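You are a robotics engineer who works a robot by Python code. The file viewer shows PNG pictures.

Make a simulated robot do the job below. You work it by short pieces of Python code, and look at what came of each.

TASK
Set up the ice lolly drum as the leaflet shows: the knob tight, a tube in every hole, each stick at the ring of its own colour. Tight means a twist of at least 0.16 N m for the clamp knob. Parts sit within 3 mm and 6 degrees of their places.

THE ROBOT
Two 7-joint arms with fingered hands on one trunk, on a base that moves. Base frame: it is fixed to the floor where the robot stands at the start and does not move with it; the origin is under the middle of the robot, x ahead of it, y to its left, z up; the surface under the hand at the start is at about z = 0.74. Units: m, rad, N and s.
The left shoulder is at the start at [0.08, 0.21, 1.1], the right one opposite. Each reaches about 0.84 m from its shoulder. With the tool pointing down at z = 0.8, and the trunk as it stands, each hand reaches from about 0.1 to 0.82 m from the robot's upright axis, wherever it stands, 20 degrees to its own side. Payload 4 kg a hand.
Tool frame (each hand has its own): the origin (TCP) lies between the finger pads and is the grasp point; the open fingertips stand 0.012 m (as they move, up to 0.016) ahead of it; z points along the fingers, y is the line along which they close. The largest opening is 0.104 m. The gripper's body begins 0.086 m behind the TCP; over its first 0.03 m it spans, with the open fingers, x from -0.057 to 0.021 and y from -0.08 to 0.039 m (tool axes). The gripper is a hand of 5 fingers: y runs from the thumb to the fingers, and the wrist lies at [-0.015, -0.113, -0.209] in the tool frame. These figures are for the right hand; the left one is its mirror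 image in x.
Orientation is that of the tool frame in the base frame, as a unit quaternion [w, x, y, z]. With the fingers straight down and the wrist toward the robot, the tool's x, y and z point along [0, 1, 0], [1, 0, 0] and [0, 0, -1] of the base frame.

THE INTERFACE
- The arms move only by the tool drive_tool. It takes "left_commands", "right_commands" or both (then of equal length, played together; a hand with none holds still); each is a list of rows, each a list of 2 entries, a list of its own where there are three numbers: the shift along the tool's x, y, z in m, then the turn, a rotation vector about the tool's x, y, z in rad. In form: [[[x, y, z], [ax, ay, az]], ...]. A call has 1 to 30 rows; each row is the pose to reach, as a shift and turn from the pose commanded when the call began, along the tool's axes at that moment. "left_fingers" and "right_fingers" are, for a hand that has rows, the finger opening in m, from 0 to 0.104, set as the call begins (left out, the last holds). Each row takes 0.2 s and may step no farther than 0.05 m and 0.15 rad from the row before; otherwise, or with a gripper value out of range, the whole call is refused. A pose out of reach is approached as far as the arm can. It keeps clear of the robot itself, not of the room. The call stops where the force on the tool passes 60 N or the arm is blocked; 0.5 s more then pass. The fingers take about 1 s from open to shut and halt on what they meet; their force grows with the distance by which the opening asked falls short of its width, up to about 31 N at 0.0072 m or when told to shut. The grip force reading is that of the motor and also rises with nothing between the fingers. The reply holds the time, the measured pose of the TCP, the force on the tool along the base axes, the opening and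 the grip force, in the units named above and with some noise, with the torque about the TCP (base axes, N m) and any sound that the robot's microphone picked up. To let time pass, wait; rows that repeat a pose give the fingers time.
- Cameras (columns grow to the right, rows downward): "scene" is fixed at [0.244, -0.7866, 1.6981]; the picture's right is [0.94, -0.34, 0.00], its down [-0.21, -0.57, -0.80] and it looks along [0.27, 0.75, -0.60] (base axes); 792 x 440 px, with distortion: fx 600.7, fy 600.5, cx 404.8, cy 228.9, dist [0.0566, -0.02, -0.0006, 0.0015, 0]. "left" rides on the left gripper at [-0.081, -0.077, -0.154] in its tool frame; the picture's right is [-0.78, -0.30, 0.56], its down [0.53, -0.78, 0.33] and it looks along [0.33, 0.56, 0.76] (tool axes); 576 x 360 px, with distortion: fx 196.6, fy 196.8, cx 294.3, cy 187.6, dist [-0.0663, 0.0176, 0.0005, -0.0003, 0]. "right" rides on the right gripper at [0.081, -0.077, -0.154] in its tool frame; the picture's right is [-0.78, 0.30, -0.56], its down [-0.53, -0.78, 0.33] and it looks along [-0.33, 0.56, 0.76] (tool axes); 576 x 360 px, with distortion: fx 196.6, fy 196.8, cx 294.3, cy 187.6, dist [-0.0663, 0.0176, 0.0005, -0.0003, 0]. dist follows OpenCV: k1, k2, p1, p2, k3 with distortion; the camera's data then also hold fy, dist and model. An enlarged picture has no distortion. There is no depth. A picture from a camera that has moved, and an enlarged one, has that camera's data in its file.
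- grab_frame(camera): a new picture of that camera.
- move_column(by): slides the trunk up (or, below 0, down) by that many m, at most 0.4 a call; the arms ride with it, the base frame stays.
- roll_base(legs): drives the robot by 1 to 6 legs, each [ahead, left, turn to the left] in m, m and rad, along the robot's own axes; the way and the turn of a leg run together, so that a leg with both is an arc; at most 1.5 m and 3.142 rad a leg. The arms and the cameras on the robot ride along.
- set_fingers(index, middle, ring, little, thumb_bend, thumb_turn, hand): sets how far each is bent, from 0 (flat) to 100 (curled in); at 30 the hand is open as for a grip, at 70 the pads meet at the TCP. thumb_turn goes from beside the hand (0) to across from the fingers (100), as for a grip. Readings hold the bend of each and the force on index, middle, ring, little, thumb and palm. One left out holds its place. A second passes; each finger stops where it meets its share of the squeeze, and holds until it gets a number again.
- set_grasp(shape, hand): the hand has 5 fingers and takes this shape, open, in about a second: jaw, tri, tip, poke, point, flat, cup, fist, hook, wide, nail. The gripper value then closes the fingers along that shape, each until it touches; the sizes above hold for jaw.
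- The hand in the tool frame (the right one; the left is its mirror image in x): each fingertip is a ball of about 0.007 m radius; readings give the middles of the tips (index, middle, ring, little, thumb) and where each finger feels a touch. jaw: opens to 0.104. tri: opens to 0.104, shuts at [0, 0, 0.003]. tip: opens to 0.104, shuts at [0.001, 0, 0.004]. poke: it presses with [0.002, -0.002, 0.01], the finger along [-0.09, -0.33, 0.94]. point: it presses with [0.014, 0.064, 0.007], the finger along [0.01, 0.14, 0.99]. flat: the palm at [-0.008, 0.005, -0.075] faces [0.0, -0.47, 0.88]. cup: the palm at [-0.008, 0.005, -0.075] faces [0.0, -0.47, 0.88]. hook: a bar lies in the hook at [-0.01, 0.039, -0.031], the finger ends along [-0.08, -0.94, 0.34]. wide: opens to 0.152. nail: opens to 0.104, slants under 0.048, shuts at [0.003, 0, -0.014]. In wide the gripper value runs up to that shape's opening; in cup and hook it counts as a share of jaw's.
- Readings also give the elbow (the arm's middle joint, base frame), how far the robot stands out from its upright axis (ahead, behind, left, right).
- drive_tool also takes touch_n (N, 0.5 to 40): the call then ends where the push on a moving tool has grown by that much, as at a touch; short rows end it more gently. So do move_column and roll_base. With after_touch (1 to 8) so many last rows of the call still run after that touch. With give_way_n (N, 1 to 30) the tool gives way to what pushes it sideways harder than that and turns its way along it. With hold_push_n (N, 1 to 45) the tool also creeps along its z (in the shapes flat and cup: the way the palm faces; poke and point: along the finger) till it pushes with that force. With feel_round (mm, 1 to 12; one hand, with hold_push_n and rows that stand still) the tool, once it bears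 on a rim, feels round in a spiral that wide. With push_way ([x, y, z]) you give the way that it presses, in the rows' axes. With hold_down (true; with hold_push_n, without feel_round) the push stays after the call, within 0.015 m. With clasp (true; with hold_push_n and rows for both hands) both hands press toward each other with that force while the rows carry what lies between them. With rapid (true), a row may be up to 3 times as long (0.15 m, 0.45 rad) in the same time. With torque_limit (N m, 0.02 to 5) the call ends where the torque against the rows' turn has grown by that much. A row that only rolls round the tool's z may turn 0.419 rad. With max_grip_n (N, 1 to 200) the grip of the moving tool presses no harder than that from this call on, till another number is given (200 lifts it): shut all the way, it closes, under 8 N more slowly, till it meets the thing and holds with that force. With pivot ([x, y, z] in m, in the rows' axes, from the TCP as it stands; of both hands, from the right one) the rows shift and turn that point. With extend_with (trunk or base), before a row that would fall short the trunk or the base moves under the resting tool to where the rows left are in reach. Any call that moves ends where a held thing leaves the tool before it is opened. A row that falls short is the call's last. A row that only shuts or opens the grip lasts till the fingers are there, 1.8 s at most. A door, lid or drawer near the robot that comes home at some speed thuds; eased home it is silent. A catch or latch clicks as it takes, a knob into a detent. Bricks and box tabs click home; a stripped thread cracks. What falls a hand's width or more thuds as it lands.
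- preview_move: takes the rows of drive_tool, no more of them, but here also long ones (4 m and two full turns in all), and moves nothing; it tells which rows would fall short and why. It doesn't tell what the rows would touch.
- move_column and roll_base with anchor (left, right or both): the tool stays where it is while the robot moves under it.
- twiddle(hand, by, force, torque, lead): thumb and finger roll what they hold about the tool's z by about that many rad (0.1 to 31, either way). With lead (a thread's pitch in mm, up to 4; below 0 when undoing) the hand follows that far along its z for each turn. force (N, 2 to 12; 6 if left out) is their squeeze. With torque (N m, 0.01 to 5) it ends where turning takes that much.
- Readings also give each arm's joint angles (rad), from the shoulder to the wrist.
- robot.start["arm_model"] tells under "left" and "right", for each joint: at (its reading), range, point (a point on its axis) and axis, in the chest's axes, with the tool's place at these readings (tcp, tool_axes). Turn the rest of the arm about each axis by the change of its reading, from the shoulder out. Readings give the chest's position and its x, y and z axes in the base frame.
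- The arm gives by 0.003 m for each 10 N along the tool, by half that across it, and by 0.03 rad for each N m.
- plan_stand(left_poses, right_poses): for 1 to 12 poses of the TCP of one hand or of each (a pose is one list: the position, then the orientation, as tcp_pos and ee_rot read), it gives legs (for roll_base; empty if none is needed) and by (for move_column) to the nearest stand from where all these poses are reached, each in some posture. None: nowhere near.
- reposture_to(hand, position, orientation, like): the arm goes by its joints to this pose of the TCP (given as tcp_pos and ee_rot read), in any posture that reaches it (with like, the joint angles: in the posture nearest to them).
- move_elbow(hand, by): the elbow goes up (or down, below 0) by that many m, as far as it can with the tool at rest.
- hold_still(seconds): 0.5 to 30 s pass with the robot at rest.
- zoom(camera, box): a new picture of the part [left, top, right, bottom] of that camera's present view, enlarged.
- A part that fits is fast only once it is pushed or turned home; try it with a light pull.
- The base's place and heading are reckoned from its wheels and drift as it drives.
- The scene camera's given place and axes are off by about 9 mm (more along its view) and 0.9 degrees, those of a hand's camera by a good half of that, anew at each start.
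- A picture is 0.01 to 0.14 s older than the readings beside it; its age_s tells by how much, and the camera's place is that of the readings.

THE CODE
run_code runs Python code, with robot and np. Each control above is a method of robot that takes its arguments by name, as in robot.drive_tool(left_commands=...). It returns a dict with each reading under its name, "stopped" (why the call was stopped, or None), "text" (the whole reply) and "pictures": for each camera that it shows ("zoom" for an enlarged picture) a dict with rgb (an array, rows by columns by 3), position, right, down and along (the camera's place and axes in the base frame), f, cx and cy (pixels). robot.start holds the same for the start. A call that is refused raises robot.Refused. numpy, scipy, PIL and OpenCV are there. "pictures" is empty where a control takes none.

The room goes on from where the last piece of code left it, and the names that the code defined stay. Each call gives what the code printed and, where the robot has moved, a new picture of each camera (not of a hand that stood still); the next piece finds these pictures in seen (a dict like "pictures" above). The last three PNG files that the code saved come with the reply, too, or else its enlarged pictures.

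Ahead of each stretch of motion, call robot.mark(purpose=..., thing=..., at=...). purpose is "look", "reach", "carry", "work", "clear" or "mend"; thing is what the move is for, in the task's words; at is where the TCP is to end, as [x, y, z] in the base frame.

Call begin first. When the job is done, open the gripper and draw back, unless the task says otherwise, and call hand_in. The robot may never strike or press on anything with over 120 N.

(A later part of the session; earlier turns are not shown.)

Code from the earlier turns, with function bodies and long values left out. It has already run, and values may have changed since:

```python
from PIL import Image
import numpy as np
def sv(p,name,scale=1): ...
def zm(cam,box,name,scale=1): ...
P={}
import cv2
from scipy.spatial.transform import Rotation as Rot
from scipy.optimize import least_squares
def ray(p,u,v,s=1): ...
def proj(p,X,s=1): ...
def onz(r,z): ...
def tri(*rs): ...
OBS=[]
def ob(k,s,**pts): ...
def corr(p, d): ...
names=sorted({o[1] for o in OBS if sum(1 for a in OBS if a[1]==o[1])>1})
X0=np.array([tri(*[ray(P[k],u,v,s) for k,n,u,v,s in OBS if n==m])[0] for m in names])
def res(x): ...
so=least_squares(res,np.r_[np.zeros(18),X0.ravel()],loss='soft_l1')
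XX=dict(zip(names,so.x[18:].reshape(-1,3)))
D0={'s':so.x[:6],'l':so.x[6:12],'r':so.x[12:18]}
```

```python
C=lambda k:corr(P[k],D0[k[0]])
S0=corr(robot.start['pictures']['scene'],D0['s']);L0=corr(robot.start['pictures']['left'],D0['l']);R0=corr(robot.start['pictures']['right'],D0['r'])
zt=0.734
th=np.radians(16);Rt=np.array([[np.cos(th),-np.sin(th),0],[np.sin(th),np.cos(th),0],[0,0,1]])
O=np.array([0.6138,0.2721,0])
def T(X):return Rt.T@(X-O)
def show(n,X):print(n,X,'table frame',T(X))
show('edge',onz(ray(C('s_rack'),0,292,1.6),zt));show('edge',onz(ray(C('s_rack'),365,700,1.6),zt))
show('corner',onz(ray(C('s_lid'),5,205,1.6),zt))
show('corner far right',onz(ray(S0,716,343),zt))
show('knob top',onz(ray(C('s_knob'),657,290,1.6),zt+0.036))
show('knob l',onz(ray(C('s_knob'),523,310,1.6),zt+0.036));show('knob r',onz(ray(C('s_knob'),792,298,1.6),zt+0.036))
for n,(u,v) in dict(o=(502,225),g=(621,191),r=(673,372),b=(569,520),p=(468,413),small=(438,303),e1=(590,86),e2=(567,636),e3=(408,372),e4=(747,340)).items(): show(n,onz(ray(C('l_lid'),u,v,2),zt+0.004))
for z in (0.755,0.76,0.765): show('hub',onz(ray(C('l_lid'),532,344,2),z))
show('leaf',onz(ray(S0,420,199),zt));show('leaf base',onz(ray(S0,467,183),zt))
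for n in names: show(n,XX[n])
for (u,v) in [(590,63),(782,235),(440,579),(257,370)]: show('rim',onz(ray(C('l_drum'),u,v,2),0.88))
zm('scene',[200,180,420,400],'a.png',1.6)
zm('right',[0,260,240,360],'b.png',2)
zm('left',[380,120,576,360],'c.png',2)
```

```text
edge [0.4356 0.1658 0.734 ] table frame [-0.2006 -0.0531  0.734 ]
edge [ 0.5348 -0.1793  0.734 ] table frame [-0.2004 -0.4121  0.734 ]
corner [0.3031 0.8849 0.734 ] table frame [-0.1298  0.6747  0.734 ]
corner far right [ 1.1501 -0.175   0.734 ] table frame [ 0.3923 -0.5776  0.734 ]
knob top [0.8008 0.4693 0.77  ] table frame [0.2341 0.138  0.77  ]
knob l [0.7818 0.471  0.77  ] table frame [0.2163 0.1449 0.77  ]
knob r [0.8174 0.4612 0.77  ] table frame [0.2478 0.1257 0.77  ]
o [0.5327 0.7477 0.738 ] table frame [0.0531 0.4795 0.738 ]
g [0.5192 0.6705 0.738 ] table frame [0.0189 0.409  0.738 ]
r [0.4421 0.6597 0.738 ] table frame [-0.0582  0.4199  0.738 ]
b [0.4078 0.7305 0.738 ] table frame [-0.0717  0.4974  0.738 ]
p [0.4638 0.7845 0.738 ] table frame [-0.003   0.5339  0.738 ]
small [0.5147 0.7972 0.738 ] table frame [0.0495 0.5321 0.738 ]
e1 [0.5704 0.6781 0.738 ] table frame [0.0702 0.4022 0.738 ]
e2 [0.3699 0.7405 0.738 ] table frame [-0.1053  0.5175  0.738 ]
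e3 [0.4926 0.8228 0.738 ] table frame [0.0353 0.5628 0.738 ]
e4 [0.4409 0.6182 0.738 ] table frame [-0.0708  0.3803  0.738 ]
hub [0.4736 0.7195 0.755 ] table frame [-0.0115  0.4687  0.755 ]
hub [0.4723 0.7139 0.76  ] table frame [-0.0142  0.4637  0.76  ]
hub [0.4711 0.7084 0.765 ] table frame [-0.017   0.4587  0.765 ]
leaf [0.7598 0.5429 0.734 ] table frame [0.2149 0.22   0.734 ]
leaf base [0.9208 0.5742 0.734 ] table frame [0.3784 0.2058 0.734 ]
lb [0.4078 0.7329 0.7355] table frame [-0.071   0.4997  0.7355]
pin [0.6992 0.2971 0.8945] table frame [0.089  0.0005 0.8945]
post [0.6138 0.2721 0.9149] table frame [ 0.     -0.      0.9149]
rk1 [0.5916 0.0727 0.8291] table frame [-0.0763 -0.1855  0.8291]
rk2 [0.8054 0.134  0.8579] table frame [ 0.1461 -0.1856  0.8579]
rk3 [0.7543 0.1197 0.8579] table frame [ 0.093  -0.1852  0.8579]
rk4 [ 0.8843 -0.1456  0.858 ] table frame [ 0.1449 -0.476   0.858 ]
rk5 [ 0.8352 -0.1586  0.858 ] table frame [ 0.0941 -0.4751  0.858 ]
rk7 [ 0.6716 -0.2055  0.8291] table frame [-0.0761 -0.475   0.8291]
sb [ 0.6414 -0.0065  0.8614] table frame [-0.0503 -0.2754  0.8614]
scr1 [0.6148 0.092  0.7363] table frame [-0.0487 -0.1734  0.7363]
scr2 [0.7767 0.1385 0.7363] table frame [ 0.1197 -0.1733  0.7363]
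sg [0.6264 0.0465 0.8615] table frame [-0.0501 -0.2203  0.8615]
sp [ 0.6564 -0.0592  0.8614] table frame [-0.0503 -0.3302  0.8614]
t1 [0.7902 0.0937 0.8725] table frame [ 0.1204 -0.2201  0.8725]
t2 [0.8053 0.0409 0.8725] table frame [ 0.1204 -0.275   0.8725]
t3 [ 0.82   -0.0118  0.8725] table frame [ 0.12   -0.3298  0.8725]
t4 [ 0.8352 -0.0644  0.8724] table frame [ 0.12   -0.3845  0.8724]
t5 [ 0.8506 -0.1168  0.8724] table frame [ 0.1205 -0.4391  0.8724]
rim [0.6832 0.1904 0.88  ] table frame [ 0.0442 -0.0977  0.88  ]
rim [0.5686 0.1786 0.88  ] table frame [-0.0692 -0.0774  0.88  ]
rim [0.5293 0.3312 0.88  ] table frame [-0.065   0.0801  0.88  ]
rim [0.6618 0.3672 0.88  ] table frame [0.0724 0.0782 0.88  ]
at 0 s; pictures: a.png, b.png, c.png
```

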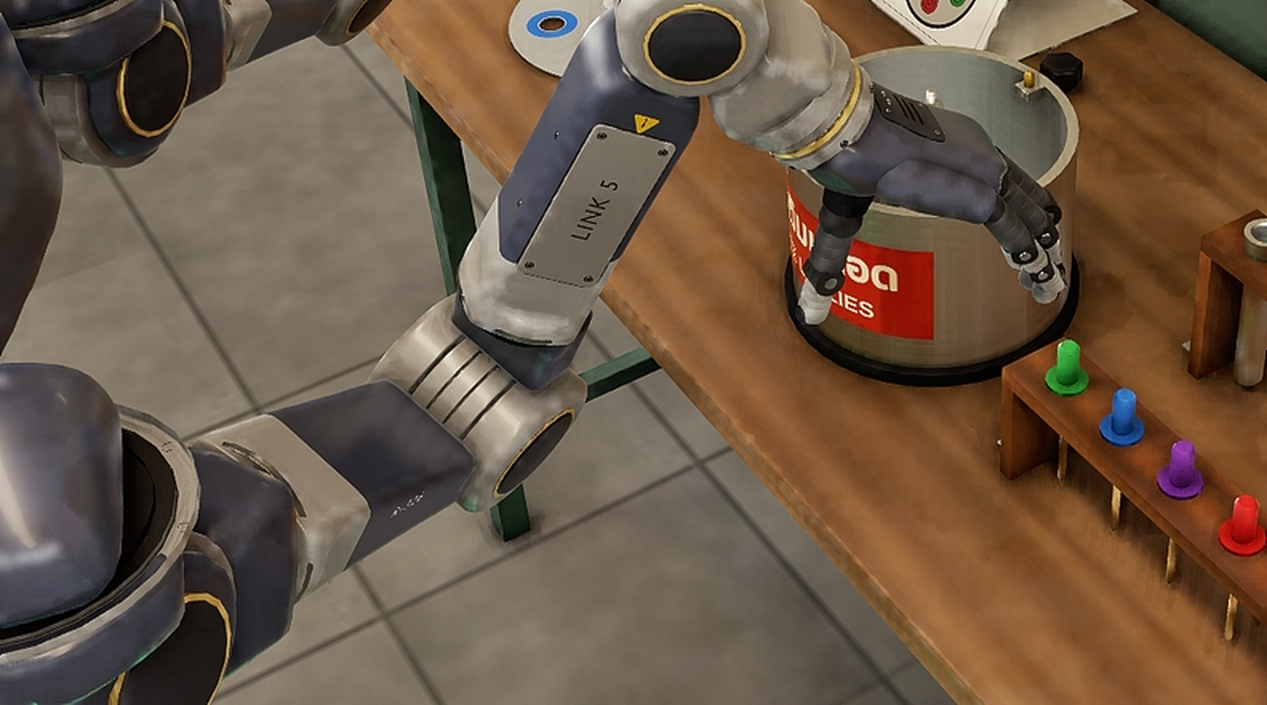

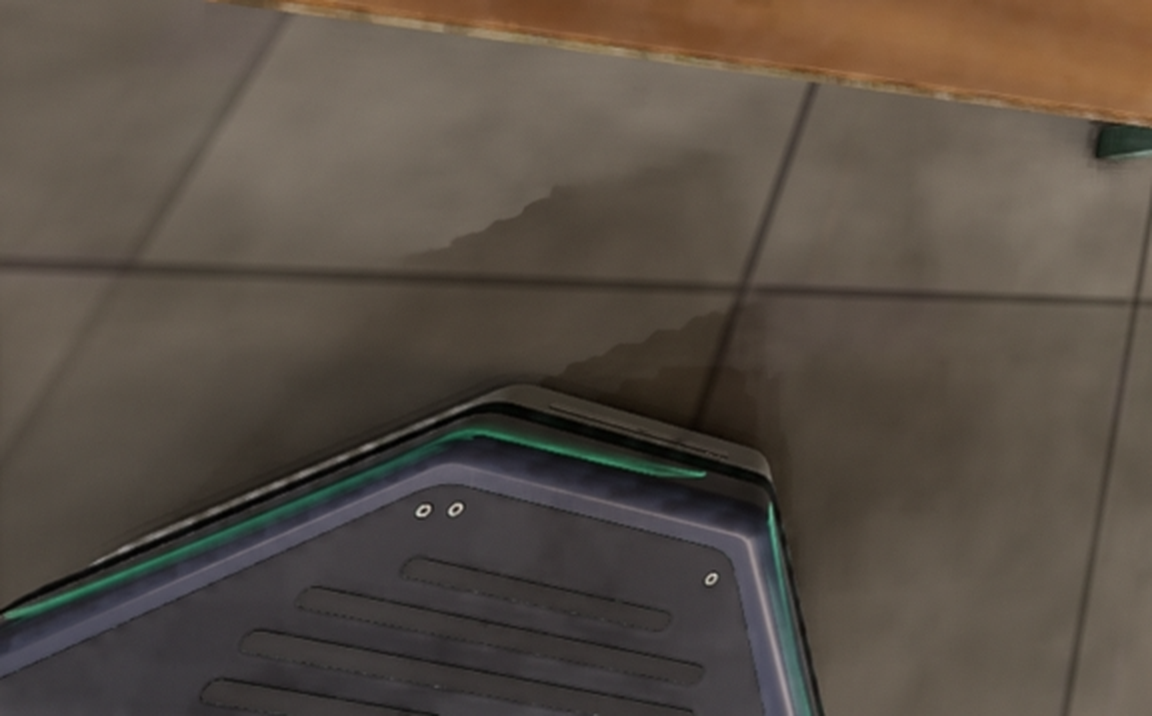

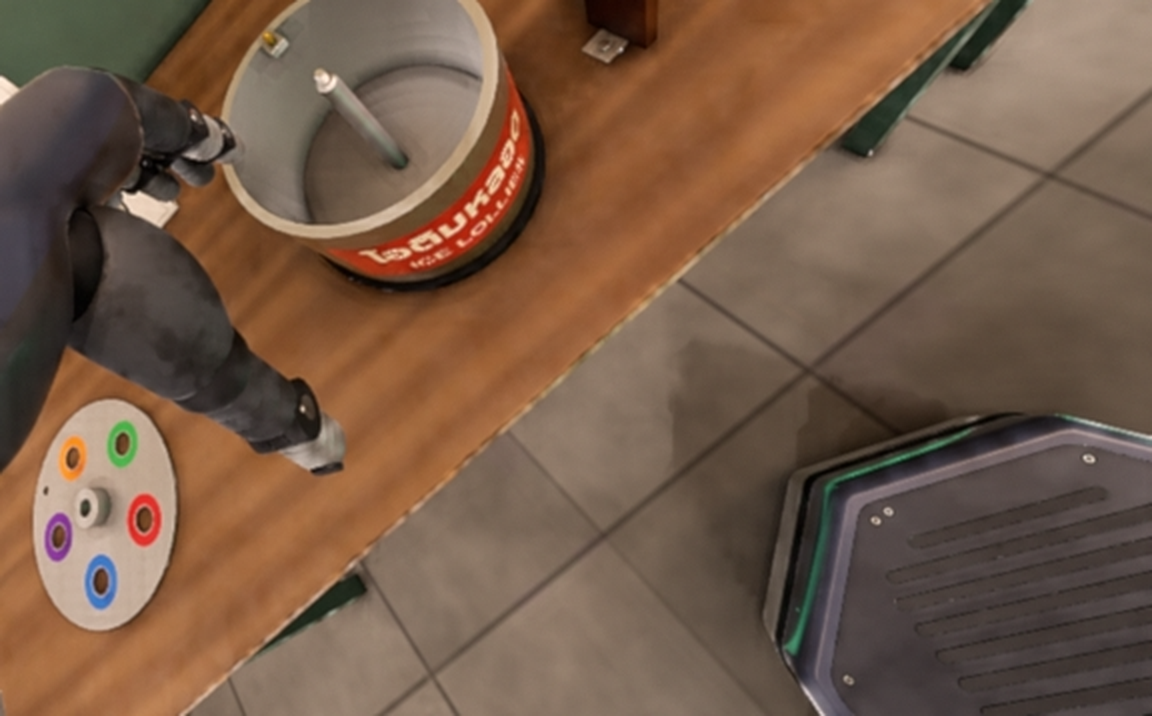

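```python
AM=robot.start['arm_model']
def fk(h,q,full=False):
    m=AM[h];Rm=np.eye(3);t=np.zeros(3);pts=[]
    for i in range(7):
        a=np.array(m['axis'][i]);a/=np.linalg.norm(a);p=np.array(m['point'][i])
        pts.append(Rm@p+t)
        Ri=Rot.from_rotvec(a*(q[i]-m['at'][i])).as_matrix()
        t=Rm@(p-Ri@p)+t;Rm=Rm@Ri
    out=(Rm@np.array(m['tcp'])+t,Rm@np.array(m['tool_axes']).T)
    return out+(pts,) if full else out
def Rdown(yaw):
    c,s=np.cos(yaw),np.sin(yaw)
    return np.array([[-s,c,0],[c,s,0],[0,0,-1.]]).T
def ik(h,p,Rm,q0=None):
    m=AM[h];rg=np.array(m['range']);mid=rg.mean(1);hw=(rg[:,1]-rg[:,0])/2
    if q0 is None:q0=np.clip(m['at'],rg[:,0]+.01,rg[:,1]-.01)
    def f(q):
        a,b=fk(h,q)
        return np.r_[(a-p)*100,Rot.from_matrix(Rm.T@b).as_rotvec()*30,0.2*((q-mid)/hw)**3]
    s=least_squares(f,q0,bounds=(rg[:,0],rg[:,1]),max_nfev=60)
    return s.x,np.linalg.norm(s.fun[:3])/100,np.linalg.norm(s.fun[3:6])/30,np.minimum(s.x-rg[:,0],rg[:,1]-s.x)
tasks=[('left','lid',(-0.012,0.468,0.752),20),('left','lidup',(0,0,0.96),-26),('left','knob',(0.234,0.138,0.76),10),('left','knobup',(0.234,0.138,0.95),10),('left','knobon',(0,0,0.94),-20),
('right','t5',(0.12,-0.44,0.865),0),('right','t5up',(0.12,-0.44,1.02),0),('right','t1',(0.12,-0.22,0.865),0),('right','holeL',(0.04,0.06,1.02),20),('right','holeN',(-0.066,0,1.02),20),('right','holeNd',(-0.066,0,0.89),20),('right','so',(-0.05,-0.44,0.85),0),('right','sg',(-0.05,-0.22,1.0),0)]
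for sx,sy,hz in [(-0.48,-0.02,1.1),(-0.48,-0.02,1.2),(-0.46,-0.02,1.2),(-0.48,-0.02,1.27)]:
    print('stand',sx,sy,hz)
    for h,n,p,y in tasks:
        q,e,er,mg=ik(h,np.array(p)-[sx,sy,hz],Rdown(np.radians(y)))
        print('  ',n,round(e,3),round(er,3),'margin',round(mg.min(),2),'j',mg.argmin()+1,np.round(q,2))
print(robot.start['text'])
```

```text
stand -0.48 -0.02 1.1
   lid 0.0 0.0 margin 0.63 j 6 [ 0.82  0.45 -0.1   1.54  0.26 -1.38 -0.33]
   lidup 0.0 0.0 margin 0.6 j 2 [ 0.5   1.56 -1.3   1.81  1.15 -1.4   0.84]
   knob 0.0 0.0 margin 0.73 j 4 [ 0.2   1.06 -0.89  0.77  0.38 -1.06  0.64]
   knobup 0.0 0.0 margin 0.65 j 6 [ 0.27  1.47 -1.08  0.86  0.77 -1.36  0.66]
   knobon 0.0 0.0 margin 0.6 j 6 [ 0.48  1.55 -1.37  1.83  1.07 -1.41  0.99]
   t5 0.0 0.0 margin 0.63 j 6 [-0.1   1.37  1.39  1.23 -0.75 -1.38 -1.12]
   t5up 0.0 0.0 margin 0.41 j 6 [-0.05  1.67  1.22  1.14 -0.95 -1.59 -0.98]
   t1 0.0 0.0 margin 0.7 j 6 [-0.72  1.24  1.31  1.51 -0.8  -1.3  -0.72]
   holeL 0.0 0.0 margin 0.43 j 6 [-1.17  1.45  0.92  1.39 -1.04 -1.58 -0.36]
   holeN 0.0 0.0 margin 0.37 j 1 [-1.5   1.53  1.02  1.88 -1.29 -1.6  -0.63]
   holeNd 0.0 0.0 margin 0.34 j 6 [-1.44  0.88  1.01  1.98 -0.72 -1.66 -0.37]
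   so 0.0 0.0 margin 0.46 j 6 [-0.17  1.53  1.69  1.85 -0.86 -1.55 -1.72]
   sg 0.0 0.0 margin 0.46 j 2 [-1.05  1.71  1.16  2.1  -1.34 -1.54 -1.06]
stand -0.48 -0.02 1.2
   lid 0.0 0.0 margin 0.92 j 6 [ 0.61  0.34  0.17  1.33  0.23 -1.09 -0.49]
   lidup 0.0 0.0 margin 0.73 j 4 [ 0.53  1.32 -1.5   1.83  0.86 -1.27  0.86]
   knob 0.0 0.0 margin 0.44 j 4 [ 0.06  0.97 -0.7   0.47  0.22 -0.78  0.6 ]
   knobup 0.0 0.0 margin 0.79 j 6 [ 0.28  1.27 -1.08  0.87  0.62 -1.21  0.69]
   knobon 0.0 0.0 margin 0.71 j 6 [ 0.51  1.28 -1.55  1.83  0.76 -1.3   1.01]
   t5 0.0 0.0 margin 0.72 j 6 [-0.05  1.03  1.19  1.14 -0.38 -1.29 -1.02]
   t5up 0.0 0.0 margin 0.57 j 6 [-0.1   1.5   1.36  1.23 -0.86 -1.44 -1.1 ]
   t1 0.0 0.0 margin 0.75 j 6 [-0.6   0.77  0.99  1.42 -0.38 -1.26 -0.44]
   holeL 0.0 0.0 margin 0.4 j 6 [-1.04  1.02  0.67  1.47 -0.61 -1.6  -0.16]
   holeN 0.0 0.0 margin 0.38 j 6 [-1.48  1.08  1.07  1.98 -0.89 -1.63 -0.49]
   holeNd 0.0 0.0 margin 0.44 j 6 [-0.82  0.29  0.2   1.92 -0.21 -1.57  0.2 ]
   so 0.0 0.0 margin 0.38 j 6 [-0.06  0.48  1.05  1.74  0.12 -1.63 -0.99]
   sg 0.0 0.0 margin 0.35 j 6 [-1.01  1.16  1.3   2.19 -0.81 -1.66 -0.92]
stand -0.46 -0.02 1.2
   lid 0.0 0.0 margin 0.9 j 6 [ 0.64  0.29  0.17  1.39  0.26 -1.11 -0.52]
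   lidup 0.0 0.0 margin 0.66 j 4 [ 0.55  1.33 -1.52  1.91  0.85 -1.28  0.93]
   knob 0.0 0.0 margin 0.61 j 4 [ 0.11  0.87 -0.67  0.65  0.15 -0.86  0.61]
   knobup 0.0 0.0 margin 0.77 j 6 [ 0.35  1.27 -1.18  1.    0.67 -1.24  0.77]
   knobon 0.0 0.0 margin 0.67 j 4 [ 0.52  1.3  -1.58  1.9   0.75 -1.32  1.07]
   t5 0.0 0.0 margin 0.69 j 6 [-0.09  1.04  1.28  1.23 -0.41 -1.32 -1.1 ]
   t5up 0.0 0.0 margin 0.54 j 6 [-0.13  1.52  1.4   1.32 -0.88 -1.47 -1.16]
   t1 0.0 0.0 margin 0.73 j 6 [-0.68  0.75  1.07  1.51 -0.38 -1.28 -0.48]
   holeL 0.0 0.0 margin 0.41 j 6 [-1.15  1.04  0.78  1.55 -0.7  -1.59 -0.22]
   holeN 0.0 0.0 margin 0.29 j 6 [-1.49  0.98  0.99  2.04 -0.85 -1.72 -0.42]
   holeNd 0.0 0.0 margin 0.42 j 6 [-0.81  0.24  0.13  1.97 -0.22 -1.59  0.25]
   so 0.0 0.0 margin 0.38 j 6 [ 0.15  0.33  0.78  1.79  0.28 -1.63 -0.87]
   sg 0.0 0.0 margin 0.3 j 4 [-1.07  1.22  1.35  2.26 -0.85 -1.63 -0.99]
stand -0.48 -0.02 1.27
   lid 0.0 0.0 margin 1.08 j 4 [ 0.68  0.33  0.09  1.11  0.29 -0.86 -0.55]
   lidup 0.0 0.0 margin 0.77 j 6 [ 0.56  1.01 -1.51  1.78  0.61 -1.24  0.74]
   knob 0.005 0.008 margin 0.0 j 4 [-0.09  1.03 -0.73  0.03  0.31 -0.46  0.6 ]
   knobup 0.0 0.0 margin 0.77 j 4 [ 0.22  1.11 -0.95  0.8   0.44 -1.1   0.66]
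   knobon 0.0 0.0 margin 0.72 j 6 [ 0.54  0.91 -1.5   1.76  0.47 -1.29  0.82]
   t5 0.0 0.0 margin 0.85 j 6 [ 0.14  0.76  0.74  1.01 -0.02 -1.15 -0.84]
   t5up 0.0 0.0 margin 0.65 j 6 [-0.1   1.33  1.38  1.22 -0.71 -1.36 -1.12]
   t1 0.0 0.0 margin 0.92 j 6 [-0.55  0.62  0.91  1.3  -0.26 -1.09 -0.36]
   holeL 0.0 0.0 margin 0.55 j 6 [-1.07  0.86  0.73  1.47 -0.54 -1.46 -0.12]
   holeN 0.0 0.0 margin 0.3 j 6 [-1.2   0.54  0.67  1.97 -0.41 -1.71 -0.06]
   holeNd 0.0 0.0 margin 0.68 j 6 [-0.59  0.14 -0.07  1.8  -0.18 -1.33  0.3 ]
   so 0.0 0.0 margin 0.61 j 6 [-0.01  0.3   0.94  1.6   0.28 -1.39 -0.96]
   sg 0.0 0.0 margin 0.4 j 6 [-1.1   0.74  1.4   2.16 -0.44 -1.61 -0.66]
t: 0.0
left_tcp_pos: [0.4438, 0.3102, 1.04]
left_ee_rot: [0.0, 0.707, 0.707, -0.002]
left_contact_force: [-0.2, 0.1, -0.6]
left_moment: [0.03, -0.01, 0.02]
left_gripper_width: 0.1038
left_gripper_force: 0.0
left_shape: jaw
left_bend: [30.0, 30.0, 30.0, 30.0, 30.0, 97.0]
left_finger forces: [0.0, 0.0, 0.0, 0.0, 0.0, 0.1]
left_fingertips: [[-0.0058, 0.0579, 0.0028], [0.011, 0.059, 0.0042], [0.028, 0.0601, 0.0], [0.0429, 0.0561, -0.0192], [-0.0002, -0.0589, 0.0014]]
left_joint angles: [0.998, 1.288, -0.614, 1.922, 1.094, -2.014, 0.447]
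left_elbow: [0.2241, 0.455, 1.0045]
right_tcp_pos: [0.4911, -0.0472, 1.0347]
right_ee_rot: [0.001, 0.707, 0.707, -0.001]
right_contact_force: [0.1, -0.4, -0.1]
right_moment: [0.02, -0.01, -0.01]
right_gripper_width: 0.1038
right_gripper_force: 0.0
right_shape: jaw
right_bend: [30.0, 30.0, 30.0, 30.0, 30.0, 97.0]
right_finger forces: [0.0, 0.0, 0.1, 0.0, 0.0, 0.0]
right_fingertips: [[0.0055, 0.058, 0.0035], [-0.0104, 0.0595, 0.0045], [-0.0286, 0.0588, 0.0003], [-0.0422, 0.0568, -0.0185], [-0.0002, -0.0601, 0.0025]]
right_joint angles: [-0.85, 1.213, 0.476, 1.726, -0.855, -2.014, -0.197]
right_elbow: [0.2553, 0.0053, 0.9799]
trunk travel left (down, up): [-0.475, 0.365]
robot x, y, heading: [0.0046, 0.0013, -0.002]
stands out: [0.567, 0.27, 0.531, 0.299]
chest position: [0.0025, 0.0017, 1.0996]
chest axes: [[1.0, 0.0, -0.0025], [0.0, 1.0, -0.0015], [0.0025, 0.0015, 1.0]]
at 0 s; pictures: none, as the robot has not moved
```

```python
robot.mark(purpose='reach',thing='lid',at=[0.49,0.54,1.14])
r=robot.move_column(by=0.10)
print(r['stopped'],r['left_tcp_pos'],r['right_tcp_pos'])
P['l1_lid']=zm('left',[195,255,295,355],'x.png')
P['l1_drum']=zm('left',[275,125,410,245],'x.png')
P['l1_rack']=zm('left',[335,20,535,165],'x.png')
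P['r1_drum']=zm('right',[30,50,210,210],'x.png')
P['r1_rack']=zm('right',[170,100,340,235],'x.png')
r=robot.roll_base(legs=[[0.155,0.10,0.281]])
print(r['text'])
import os;os.remove('x.png')
```

```text
None [0.4428, 0.3087, 1.1389] [0.491, -0.0462, 1.1341]
t: 3.9
left_tcp_pos: [0.4829, 0.5404, 1.1404]
left_ee_rot: [-0.001, 0.603, 0.797, -0.002]
left_contact_force: [0.4, 0.2, -0.2]
left_moment: [0.0, -0.03, 0.01]
left_gripper_width: 0.1038
left_gripper_force: 0.1
left_shape: jaw
left_bend: [30.0, 30.0, 30.0, 30.0, 30.0, 97.0]
left_finger forces: [0.1, 0.0, 0.0, 0.1, 0.0, 0.0]
left_fingertips: [[-0.0058, 0.0579, 0.0028], [0.011, 0.059, 0.0042], [0.028, 0.0601, 0.0], [0.0429, 0.0561, -0.0192], [-0.0002, -0.0589, 0.0014]]
left_joint angles: [0.997, 1.29, -0.613, 1.922, 1.096, -2.016, 0.449]
left_elbow: [0.2333, 0.6194, 1.1011]
right_tcp_pos: [0.6261, 0.2102, 1.1354]
right_ee_rot: [0.0, 0.603, 0.798, -0.001]
right_contact_force: [-0.2, -0.3, 0.5]
right_moment: [-0.05, 0.02, -0.01]
right_gripper_width: 0.1038
right_gripper_force: 0.0
right_shape: jaw
right_bend: [30.0, 30.0, 30.0, 30.0, 30.0, 97.0]
right_finger forces: [0.0, 0.1, 0.1, 0.0, 0.0, 0.0]
right_fingertips: [[0.0055, 0.058, 0.0035], [-0.0104, 0.0595, 0.0045], [-0.0286, 0.0588, 0.0003], [-0.0422, 0.0568, -0.0185], [-0.0002, -0.0601, 0.0025]]
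right_joint angles: [-0.85, 1.213, 0.476, 1.724, -0.855, -2.016, -0.197]
right_elbow: [0.384, 0.1931, 1.0778]
trunk travel left (down, up): [-0.575, 0.265]
robot x, y, heading: [0.1439, 0.122, 0.275]
stands out: [0.568, 0.27, 0.531, 0.299]
chest position: [0.1428, 0.1232, 1.1998]
chest axes: [[0.9623, 0.2721, -0.0026], [-0.2721, 0.9623, -0.0017], [0.002, 0.0023, 1.0]]
at 4 s; pictures: scene, right, left, 021_zoom.png, 022_zoom.png, 023_zoom.png
```

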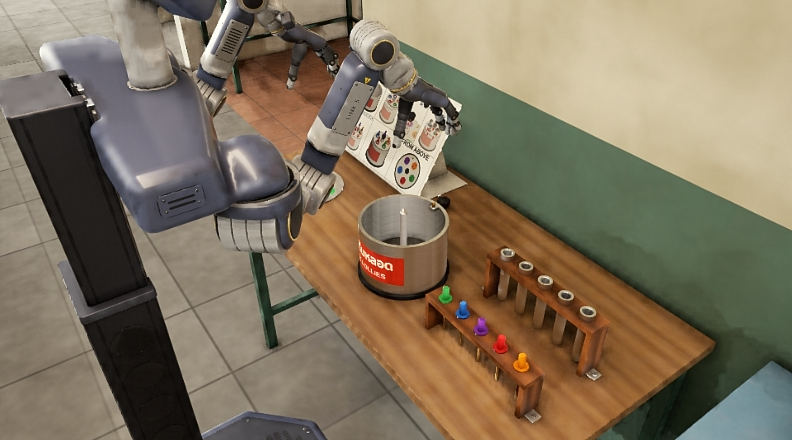

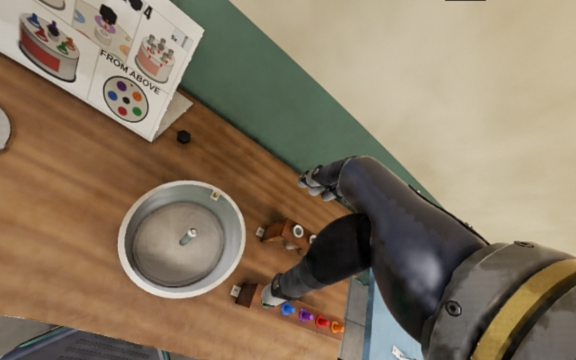

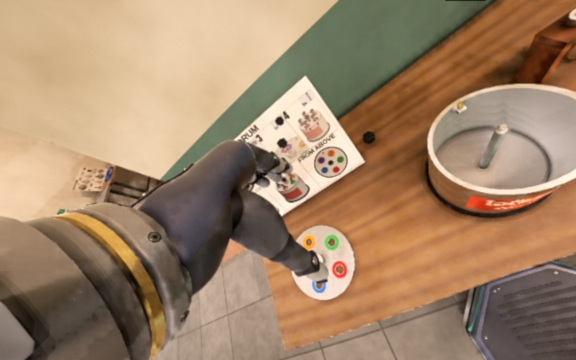

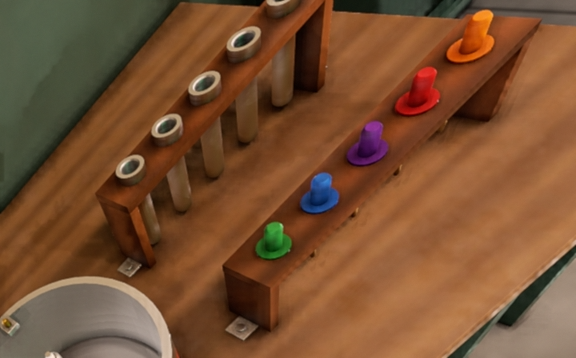

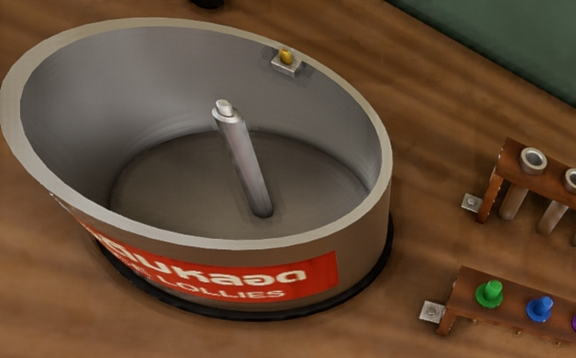

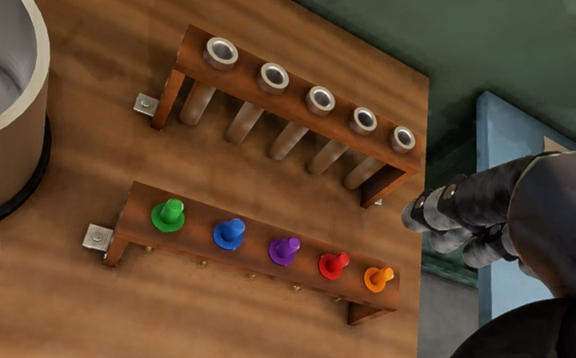

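```python
def zq(cam,box):
    return robot.zoom(camera=cam,box=[float(b) for b in box])['pictures']['zoom']
def mosaic(ims,name,cols=2,scale=1):
    ims=[Image.fromarray(i) if isinstance(i,np.ndarray) else i for i in ims]
    if scale!=1: ims=[i.resize((int(i.width*scale),int(i.height*scale)),Image.LANCZOS) for i in ims]
    w=max(i.width for i in ims);h=max(i.height for i in ims)
    M=Image.new('RGB',(w*min(cols,len(ims)),h*((len(ims)+cols-1)//cols)))
    for k,i in enumerate(ims):M.paste(i,((k%cols)*w,(k//cols)*h))
    M.save(name)
F2=dict(seen)
P['s2_drum']=zq('scene',[350,185,460,305])
P['s2_post']=zq('scene',[380,190,460,235])
P['r2_drum']=zq('right',[110,172,255,305])
P['r2_post']=zq('right',[150,186,246,246])
P['l2_drum']=zq('left',[420,75,576,220])
P['l2_post']=zq('left',[435,90,531,150])
P['l2_lid']=zq('left',[280,220,370,305])
P['r2_knob']=zq('right',[136,105,232,165])
P['l2_knob']=zq('left',[320,110,416,170])
P['r2_rack']=zq('right',[225,205,355,340])
sv(P['s2_post'],'a.png',1.6)
mosaic([P[k]['rgb'] for k in ['r2_post','l2_post','r2_knob','l2_knob']],'b.png',2,1.25)
mosaic([P[k]['rgb'] for k in ['r2_drum','l2_drum','l2_lid','r2_rack']],'c.png',2,1.25)
```

```text
at 4 s; pictures: a.png, b.png, c.png
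```

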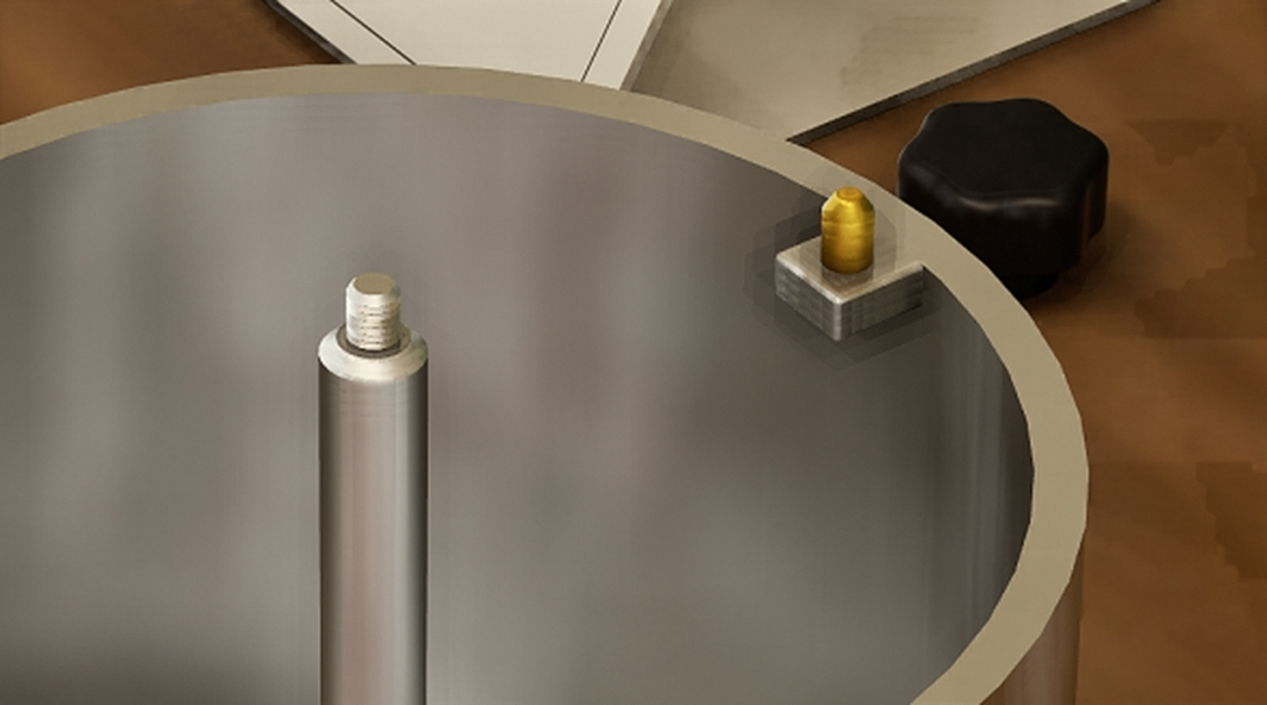

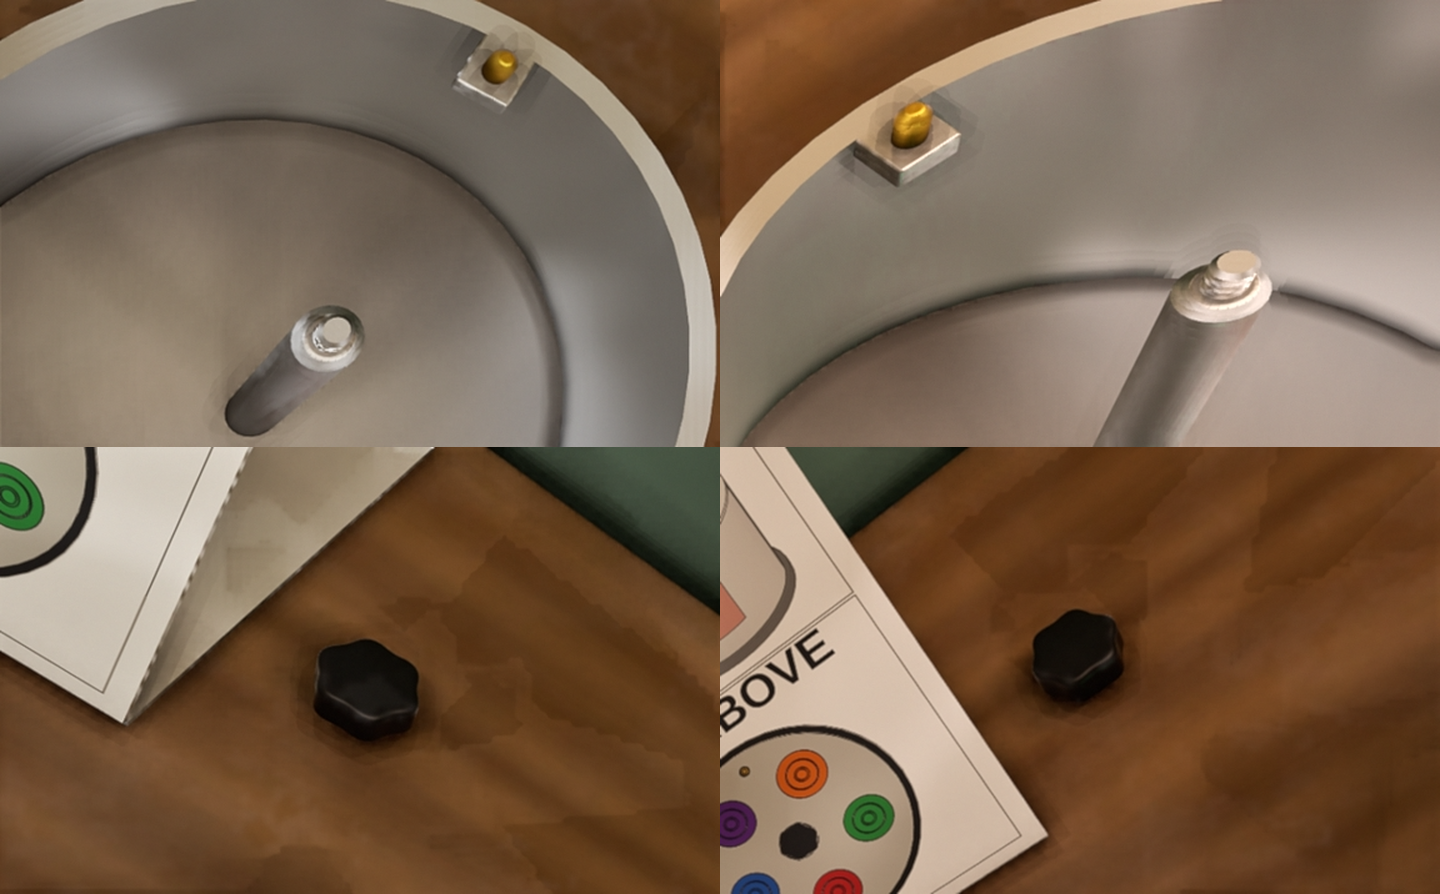

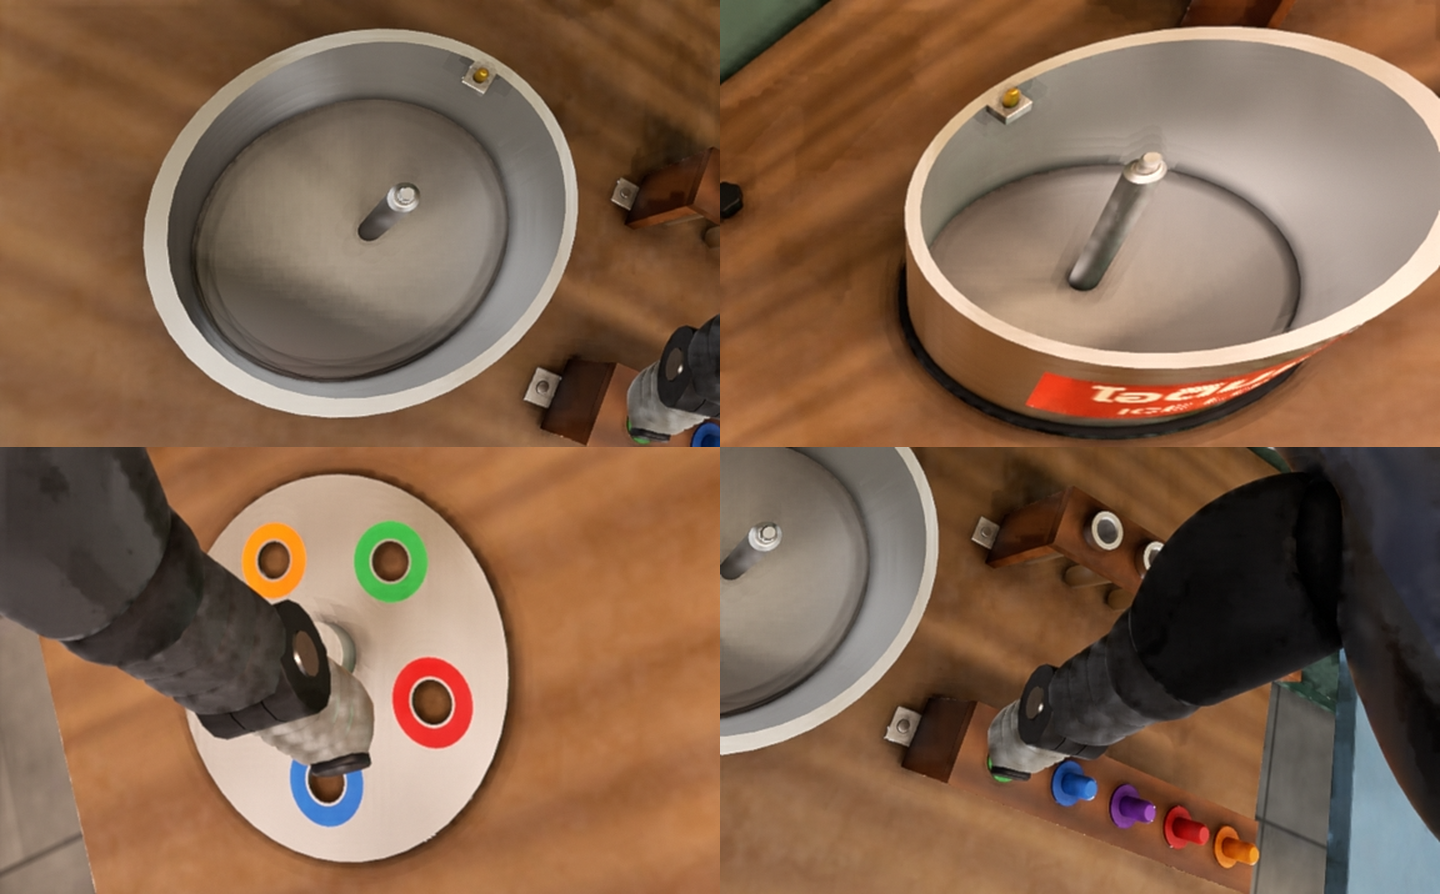

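```python
from scipy.ndimage import map_coordinates,gaussian_filter
def ob2(k,s,off,**pts):
    for n,(u,v) in pts.items(): OBS.append((k,n,u-off[0],v-off[1],s))
H=447
ob('s2_post',1.6,post=(373,284),pin=(849,193),knob=(1003,148))
ob2('r2_post',1.25,(0,0),post=(337,330),pin=(506,60))
ob2('l2_post',1.25,(720,0),post=(1239,263),pin=(917,108))
ob2('r2_knob',1.25,(0,H),knob=(368,678))
ob2('l2_knob',1.25,(720,H),knob=(1075,647))
ob2('r2_drum',1.25,(0,0),scr1=(542,387),scr2=(624,194))
ob2('r2_rack',1.25,(720,H),t1=(1107,529),sb=(1090,789),sp=(1149,812),sr=(1202,834),so=(1254,855))
ob('l1_rack',1,t1=(130,167),t2=(167,125),t3=(204,84),t4=(243,40),sg=(274,227),sb=(323,177),sp=(374,126),sr=(427,72),so=(484,15),scr1=(241,328),scr2=(129,267))
ob('r1_rack',1,t1=(222,51),t2=(274,76),t3=(321,98),t4=(364,120),t5=(404,138),sg=(175,206),sb=(237,226),sp=(293,244),sr=(343,259),so=(388,273),scr1=(97,237),scr2=(145,104))
ob('r1_drum',1,post=(222,104),pin=(286,52))
OBS[:]=[o for o in OBS if not (o[0]=='r_rack' and o[1]=='rk4') and not(o[0]=='s_drum')]
def fitcirc(xy,R=None,it=6,tol=0.0005):
    w=np.ones(len(xy),bool);c=xy.mean(0)
    f=lambda x:np.hypot(*(xy-x[:2]).T)-(x[2] if R is None else R)
    s=least_squares(f,np.r_[c,np.hypot(*(xy-c).T).mean()],loss='cauchy',f_scale=tol)
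    return s.x[:2],(s.x[2] if R is None else R),np.abs(s.fun)
def backz(p,uv,z):
    d=np.array(p['along'])+((uv[:,0]-p['cx'])/p['f'])[:,None]*p['right']+((uv[:,1]-p['cy'])/p['f'])[:,None]*p['down']
    return p['position']+d*((z-p['position'][2])/d[:,2])[:,None]
HUE={'o':(8,22),'g':(45,85),'r':(172,4),'b':(98,115),'p':(132,160)}
def colmask(rgb,c,smin=120):
    hsv=cv2.cvtColor(rgb,cv2.COLOR_RGB2HSV);h,s,v=[hsv[...,i].astype(int) for i in range(3)]
    a,b=HUE[c];m=((h>=a)&(h<=b)) if a<b else ((h>=a)|(h<=b))
    return m&(s>(smin if c!='g' else 90))&(v>(205 if c=='o' else 70))
def edgecirc(p,c,R,w=0.004,feat='sat',sign=-1,n=90,Rfix=False,ang=(0,360),minedge=6,draw=None):
    rgb=p['rgb'].astype(float)
    F={'sat':rgb.max(2)-rgb.min(2),'val':rgb.mean(2),'blue':rgb[...,2],'gray':rgb.min(2)}[feat] if isinstance(feat,str) else feat(rgb)
    F=gaussian_filter(F,0.8);c=np.array(c,float)
    for it in range(3):
        a=np.radians(np.linspace(ang[0],ang[1],n,endpoint=False));ww=w if it==0 else w/2
        rr=R+np.linspace(-ww,ww,41)
        X=c+np.stack([np.cos(a)[:,None]*rr,np.sin(a)[:,None]*rr,0*a[:,None]*rr],-1)
        uv=proj(p,X.reshape(-1,3)).reshape(n,41,2)
        ok=(uv[...,0].min(1)>0)&(uv[...,1].min(1)>0)&(uv[...,0].max(1)<F.shape[1]-1)&(uv[...,1].max(1)<F.shape[0]-1)
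        pr=map_coordinates(F,[uv[...,1],uv[...,0]],order=1,mode='nearest')
        g=sign*np.gradient(pr,axis=1);pts=[]
        for i in range(n):
            j=g[i,1:-1].argmax()+1
            if ok[i] and sign*(pr[i,min(j+5,40)]-pr[i,max(j-5,0)])>minedge:
                lo,hi=max(j-4,0),min(j+5,41);wg=np.clip(g[i,lo:hi]-g[i,j]*.5,0,None);jj=(wg*np.arange(lo,hi)).sum()/wg.sum()
                r_=np.interp(jj,np.arange(41),rr);pts.append(c[:2]+r_*np.array([np.cos(a[i]),np.sin(a[i])]))
        if len(pts)<8:return None
        pts=np.array(pts)
        f=lambda x:np.hypot(*(pts-x[:2]).T)-(R if Rfix else x[2])
        s=least_squares(f,np.r_[c[:2],R],loss='cauchy',f_scale=0.0003)
        c[:2]=s.x[:2]
        if not Rfix:R=s.x[2]
    good=np.abs(s.fun)<0.0005
    if draw is not None:
        for q,gd in zip(pts,good):
            u,v=proj(p,np.r_[q,c[2]]);cv2.circle(draw,(int(round(u)),int(round(v))),1,(0,255,255) if gd else (255,0,0),-1)
    return c,R,good.sum()/n
def ringcentre(p,col,z,R=0.0205):
    m=colmask(p['rgb'],col).astype(np.uint8);m=cv2.morphologyEx(m,cv2.MORPH_OPEN,np.ones((3,3)))
    n,lab,st,cen=cv2.connectedComponentsWithStats(m)
    if n<2:return None
    k=st[1:,4].argmax()+1;c=backz(p,cen[k][None],z)[0]
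    return edgecirc(p,c,R,w=0.006)
for k in ['l_lid','l1_lid','l2_lid']:
    for col in 'ogrbp':
        print(k,col,ringcentre(C(k),col,0.738))
for k in ['l_drum','r_drum','l1_drum','r1_drum','l2_drum','r2_drum','s2_drum']:
    print(k,edgecirc(C(k),[0.6138,0.2721,0.88],0.098,w=0.009,feat='val',sign=1),edgecirc(C(k),[0.6138,0.2721,0.88],0.106,w=0.009,feat='val',sign=-1))
```

```text
l_lid o (array([0.5328, 0.7482, 0.738 ]), np.float64(0.022641339398590064), np.float64(0.9555555555555556))
l_lid g (array([0.5194, 0.6713, 0.738 ]), np.float64(0.02241943106732184), np.float64(0.9444444444444444))
l_lid r (array([0.4424, 0.6604, 0.738 ]), np.float64(0.022844887031374786), np.float64(1.0))
l_lid b (array([0.4081, 0.7308, 0.738 ]), np.float64(0.022380429424221707), np.float64(1.0))
l_lid p (array([0.4639, 0.7851, 0.738 ]), np.float64(0.022015693816342323), np.float64(0.9444444444444444))
l1_lid o (array([0.5339, 0.7487, 0.738 ]), np.float64(0.02271452095195854), np.float64(0.9222222222222223))
l1_lid g (array([0.5205, 0.6715, 0.738 ]), np.float64(0.022415859513040773), np.float64(0.9333333333333333))
l1_lid r (array([0.4434, 0.6606, 0.738 ]), np.float64(0.022900020926125243), np.float64(0.9555555555555556))
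l1_lid b (array([0.4089, 0.7309, 0.738 ]), np.float64(0.022371417520454757), np.float64(1.0))
l1_lid p (array([0.465 , 0.7855, 0.738 ]), np.float64(0.02199146909049582), np.float64(0.9555555555555556))
l2_lid o (array([0.5328, 0.7492, 0.738 ]), np.float64(0.02284927330217283), np.float64(1.0))
l2_lid g (array([0.5195, 0.6722, 0.738 ]), np.float64(0.022599932396248686), np.float64(1.0))
l2_lid r (array([0.4425, 0.6613, 0.738 ]), np.float64(0.022809282831239952), np.float64(1.0))
l2_lid b (array([0.408 , 0.7314, 0.738 ]), np.float64(0.02247284369852234), np.float64(0.6222222222222222))
l2_lid p None
l_drum (array([0.6175, 0.2731, 0.88  ]), np.float64(0.09785680907162886), np.float64(0.8888888888888888)) (array([0.6175, 0.2731, 0.88  ]), np.float64(0.10619824597035805), np.float64(0.8888888888888888))
r_drum (array([0.6173, 0.2748, 0.88  ]), np.float64(0.09790408425192473), np.float64(0.5777777777777777)) (array([0.6173, 0.2748, 0.88  ]), np.float64(0.10630541763600404), np.float64(0.6111111111111112))
l1_drum (array([0.6181, 0.2725, 0.88  ]), np.float64(0.09781952162327526), np.float64(0.9444444444444444)) (array([0.6181, 0.2725, 0.88  ]), np.float64(0.10620531590184105), np.float64(0.9777777777777777))
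r1_drum (array([0.6159, 0.2761, 0.88  ]), np.float64(0.09816820033994972), np.float64(0.9666666666666667)) (array([0.6159, 0.276 , 0.88  ]), np.float64(0.10648197839822252), np.float64(0.8888888888888888))
l2_drum (array([0.6164, 0.2729, 0.88  ]), np.float64(0.09729316758680095), np.float64(0.8777777777777778)) (array([0.6165, 0.2731, 0.88  ]), np.float64(0.10560859799177627), np.float64(0.8))
r2_drum (array([0.6155, 0.2721, 0.88  ]), np.float64(0.09836203427367379), np.float64(0.9555555555555556)) (array([0.6155, 0.2721, 0.88  ]), np.float64(0.10670792020847901), np.float64(1.0))
s2_drum (array([0.6155, 0.2772, 0.88  ]), np.float64(0.09740619268882518), np.float64(0.7555555555555555)) (array([0.6155, 0.2771, 0.88  ]), np.float64(0.10540547868070409), np.float64(0.8222222222222222))
at 4 s; pictures: none, as the robot has not moved
```

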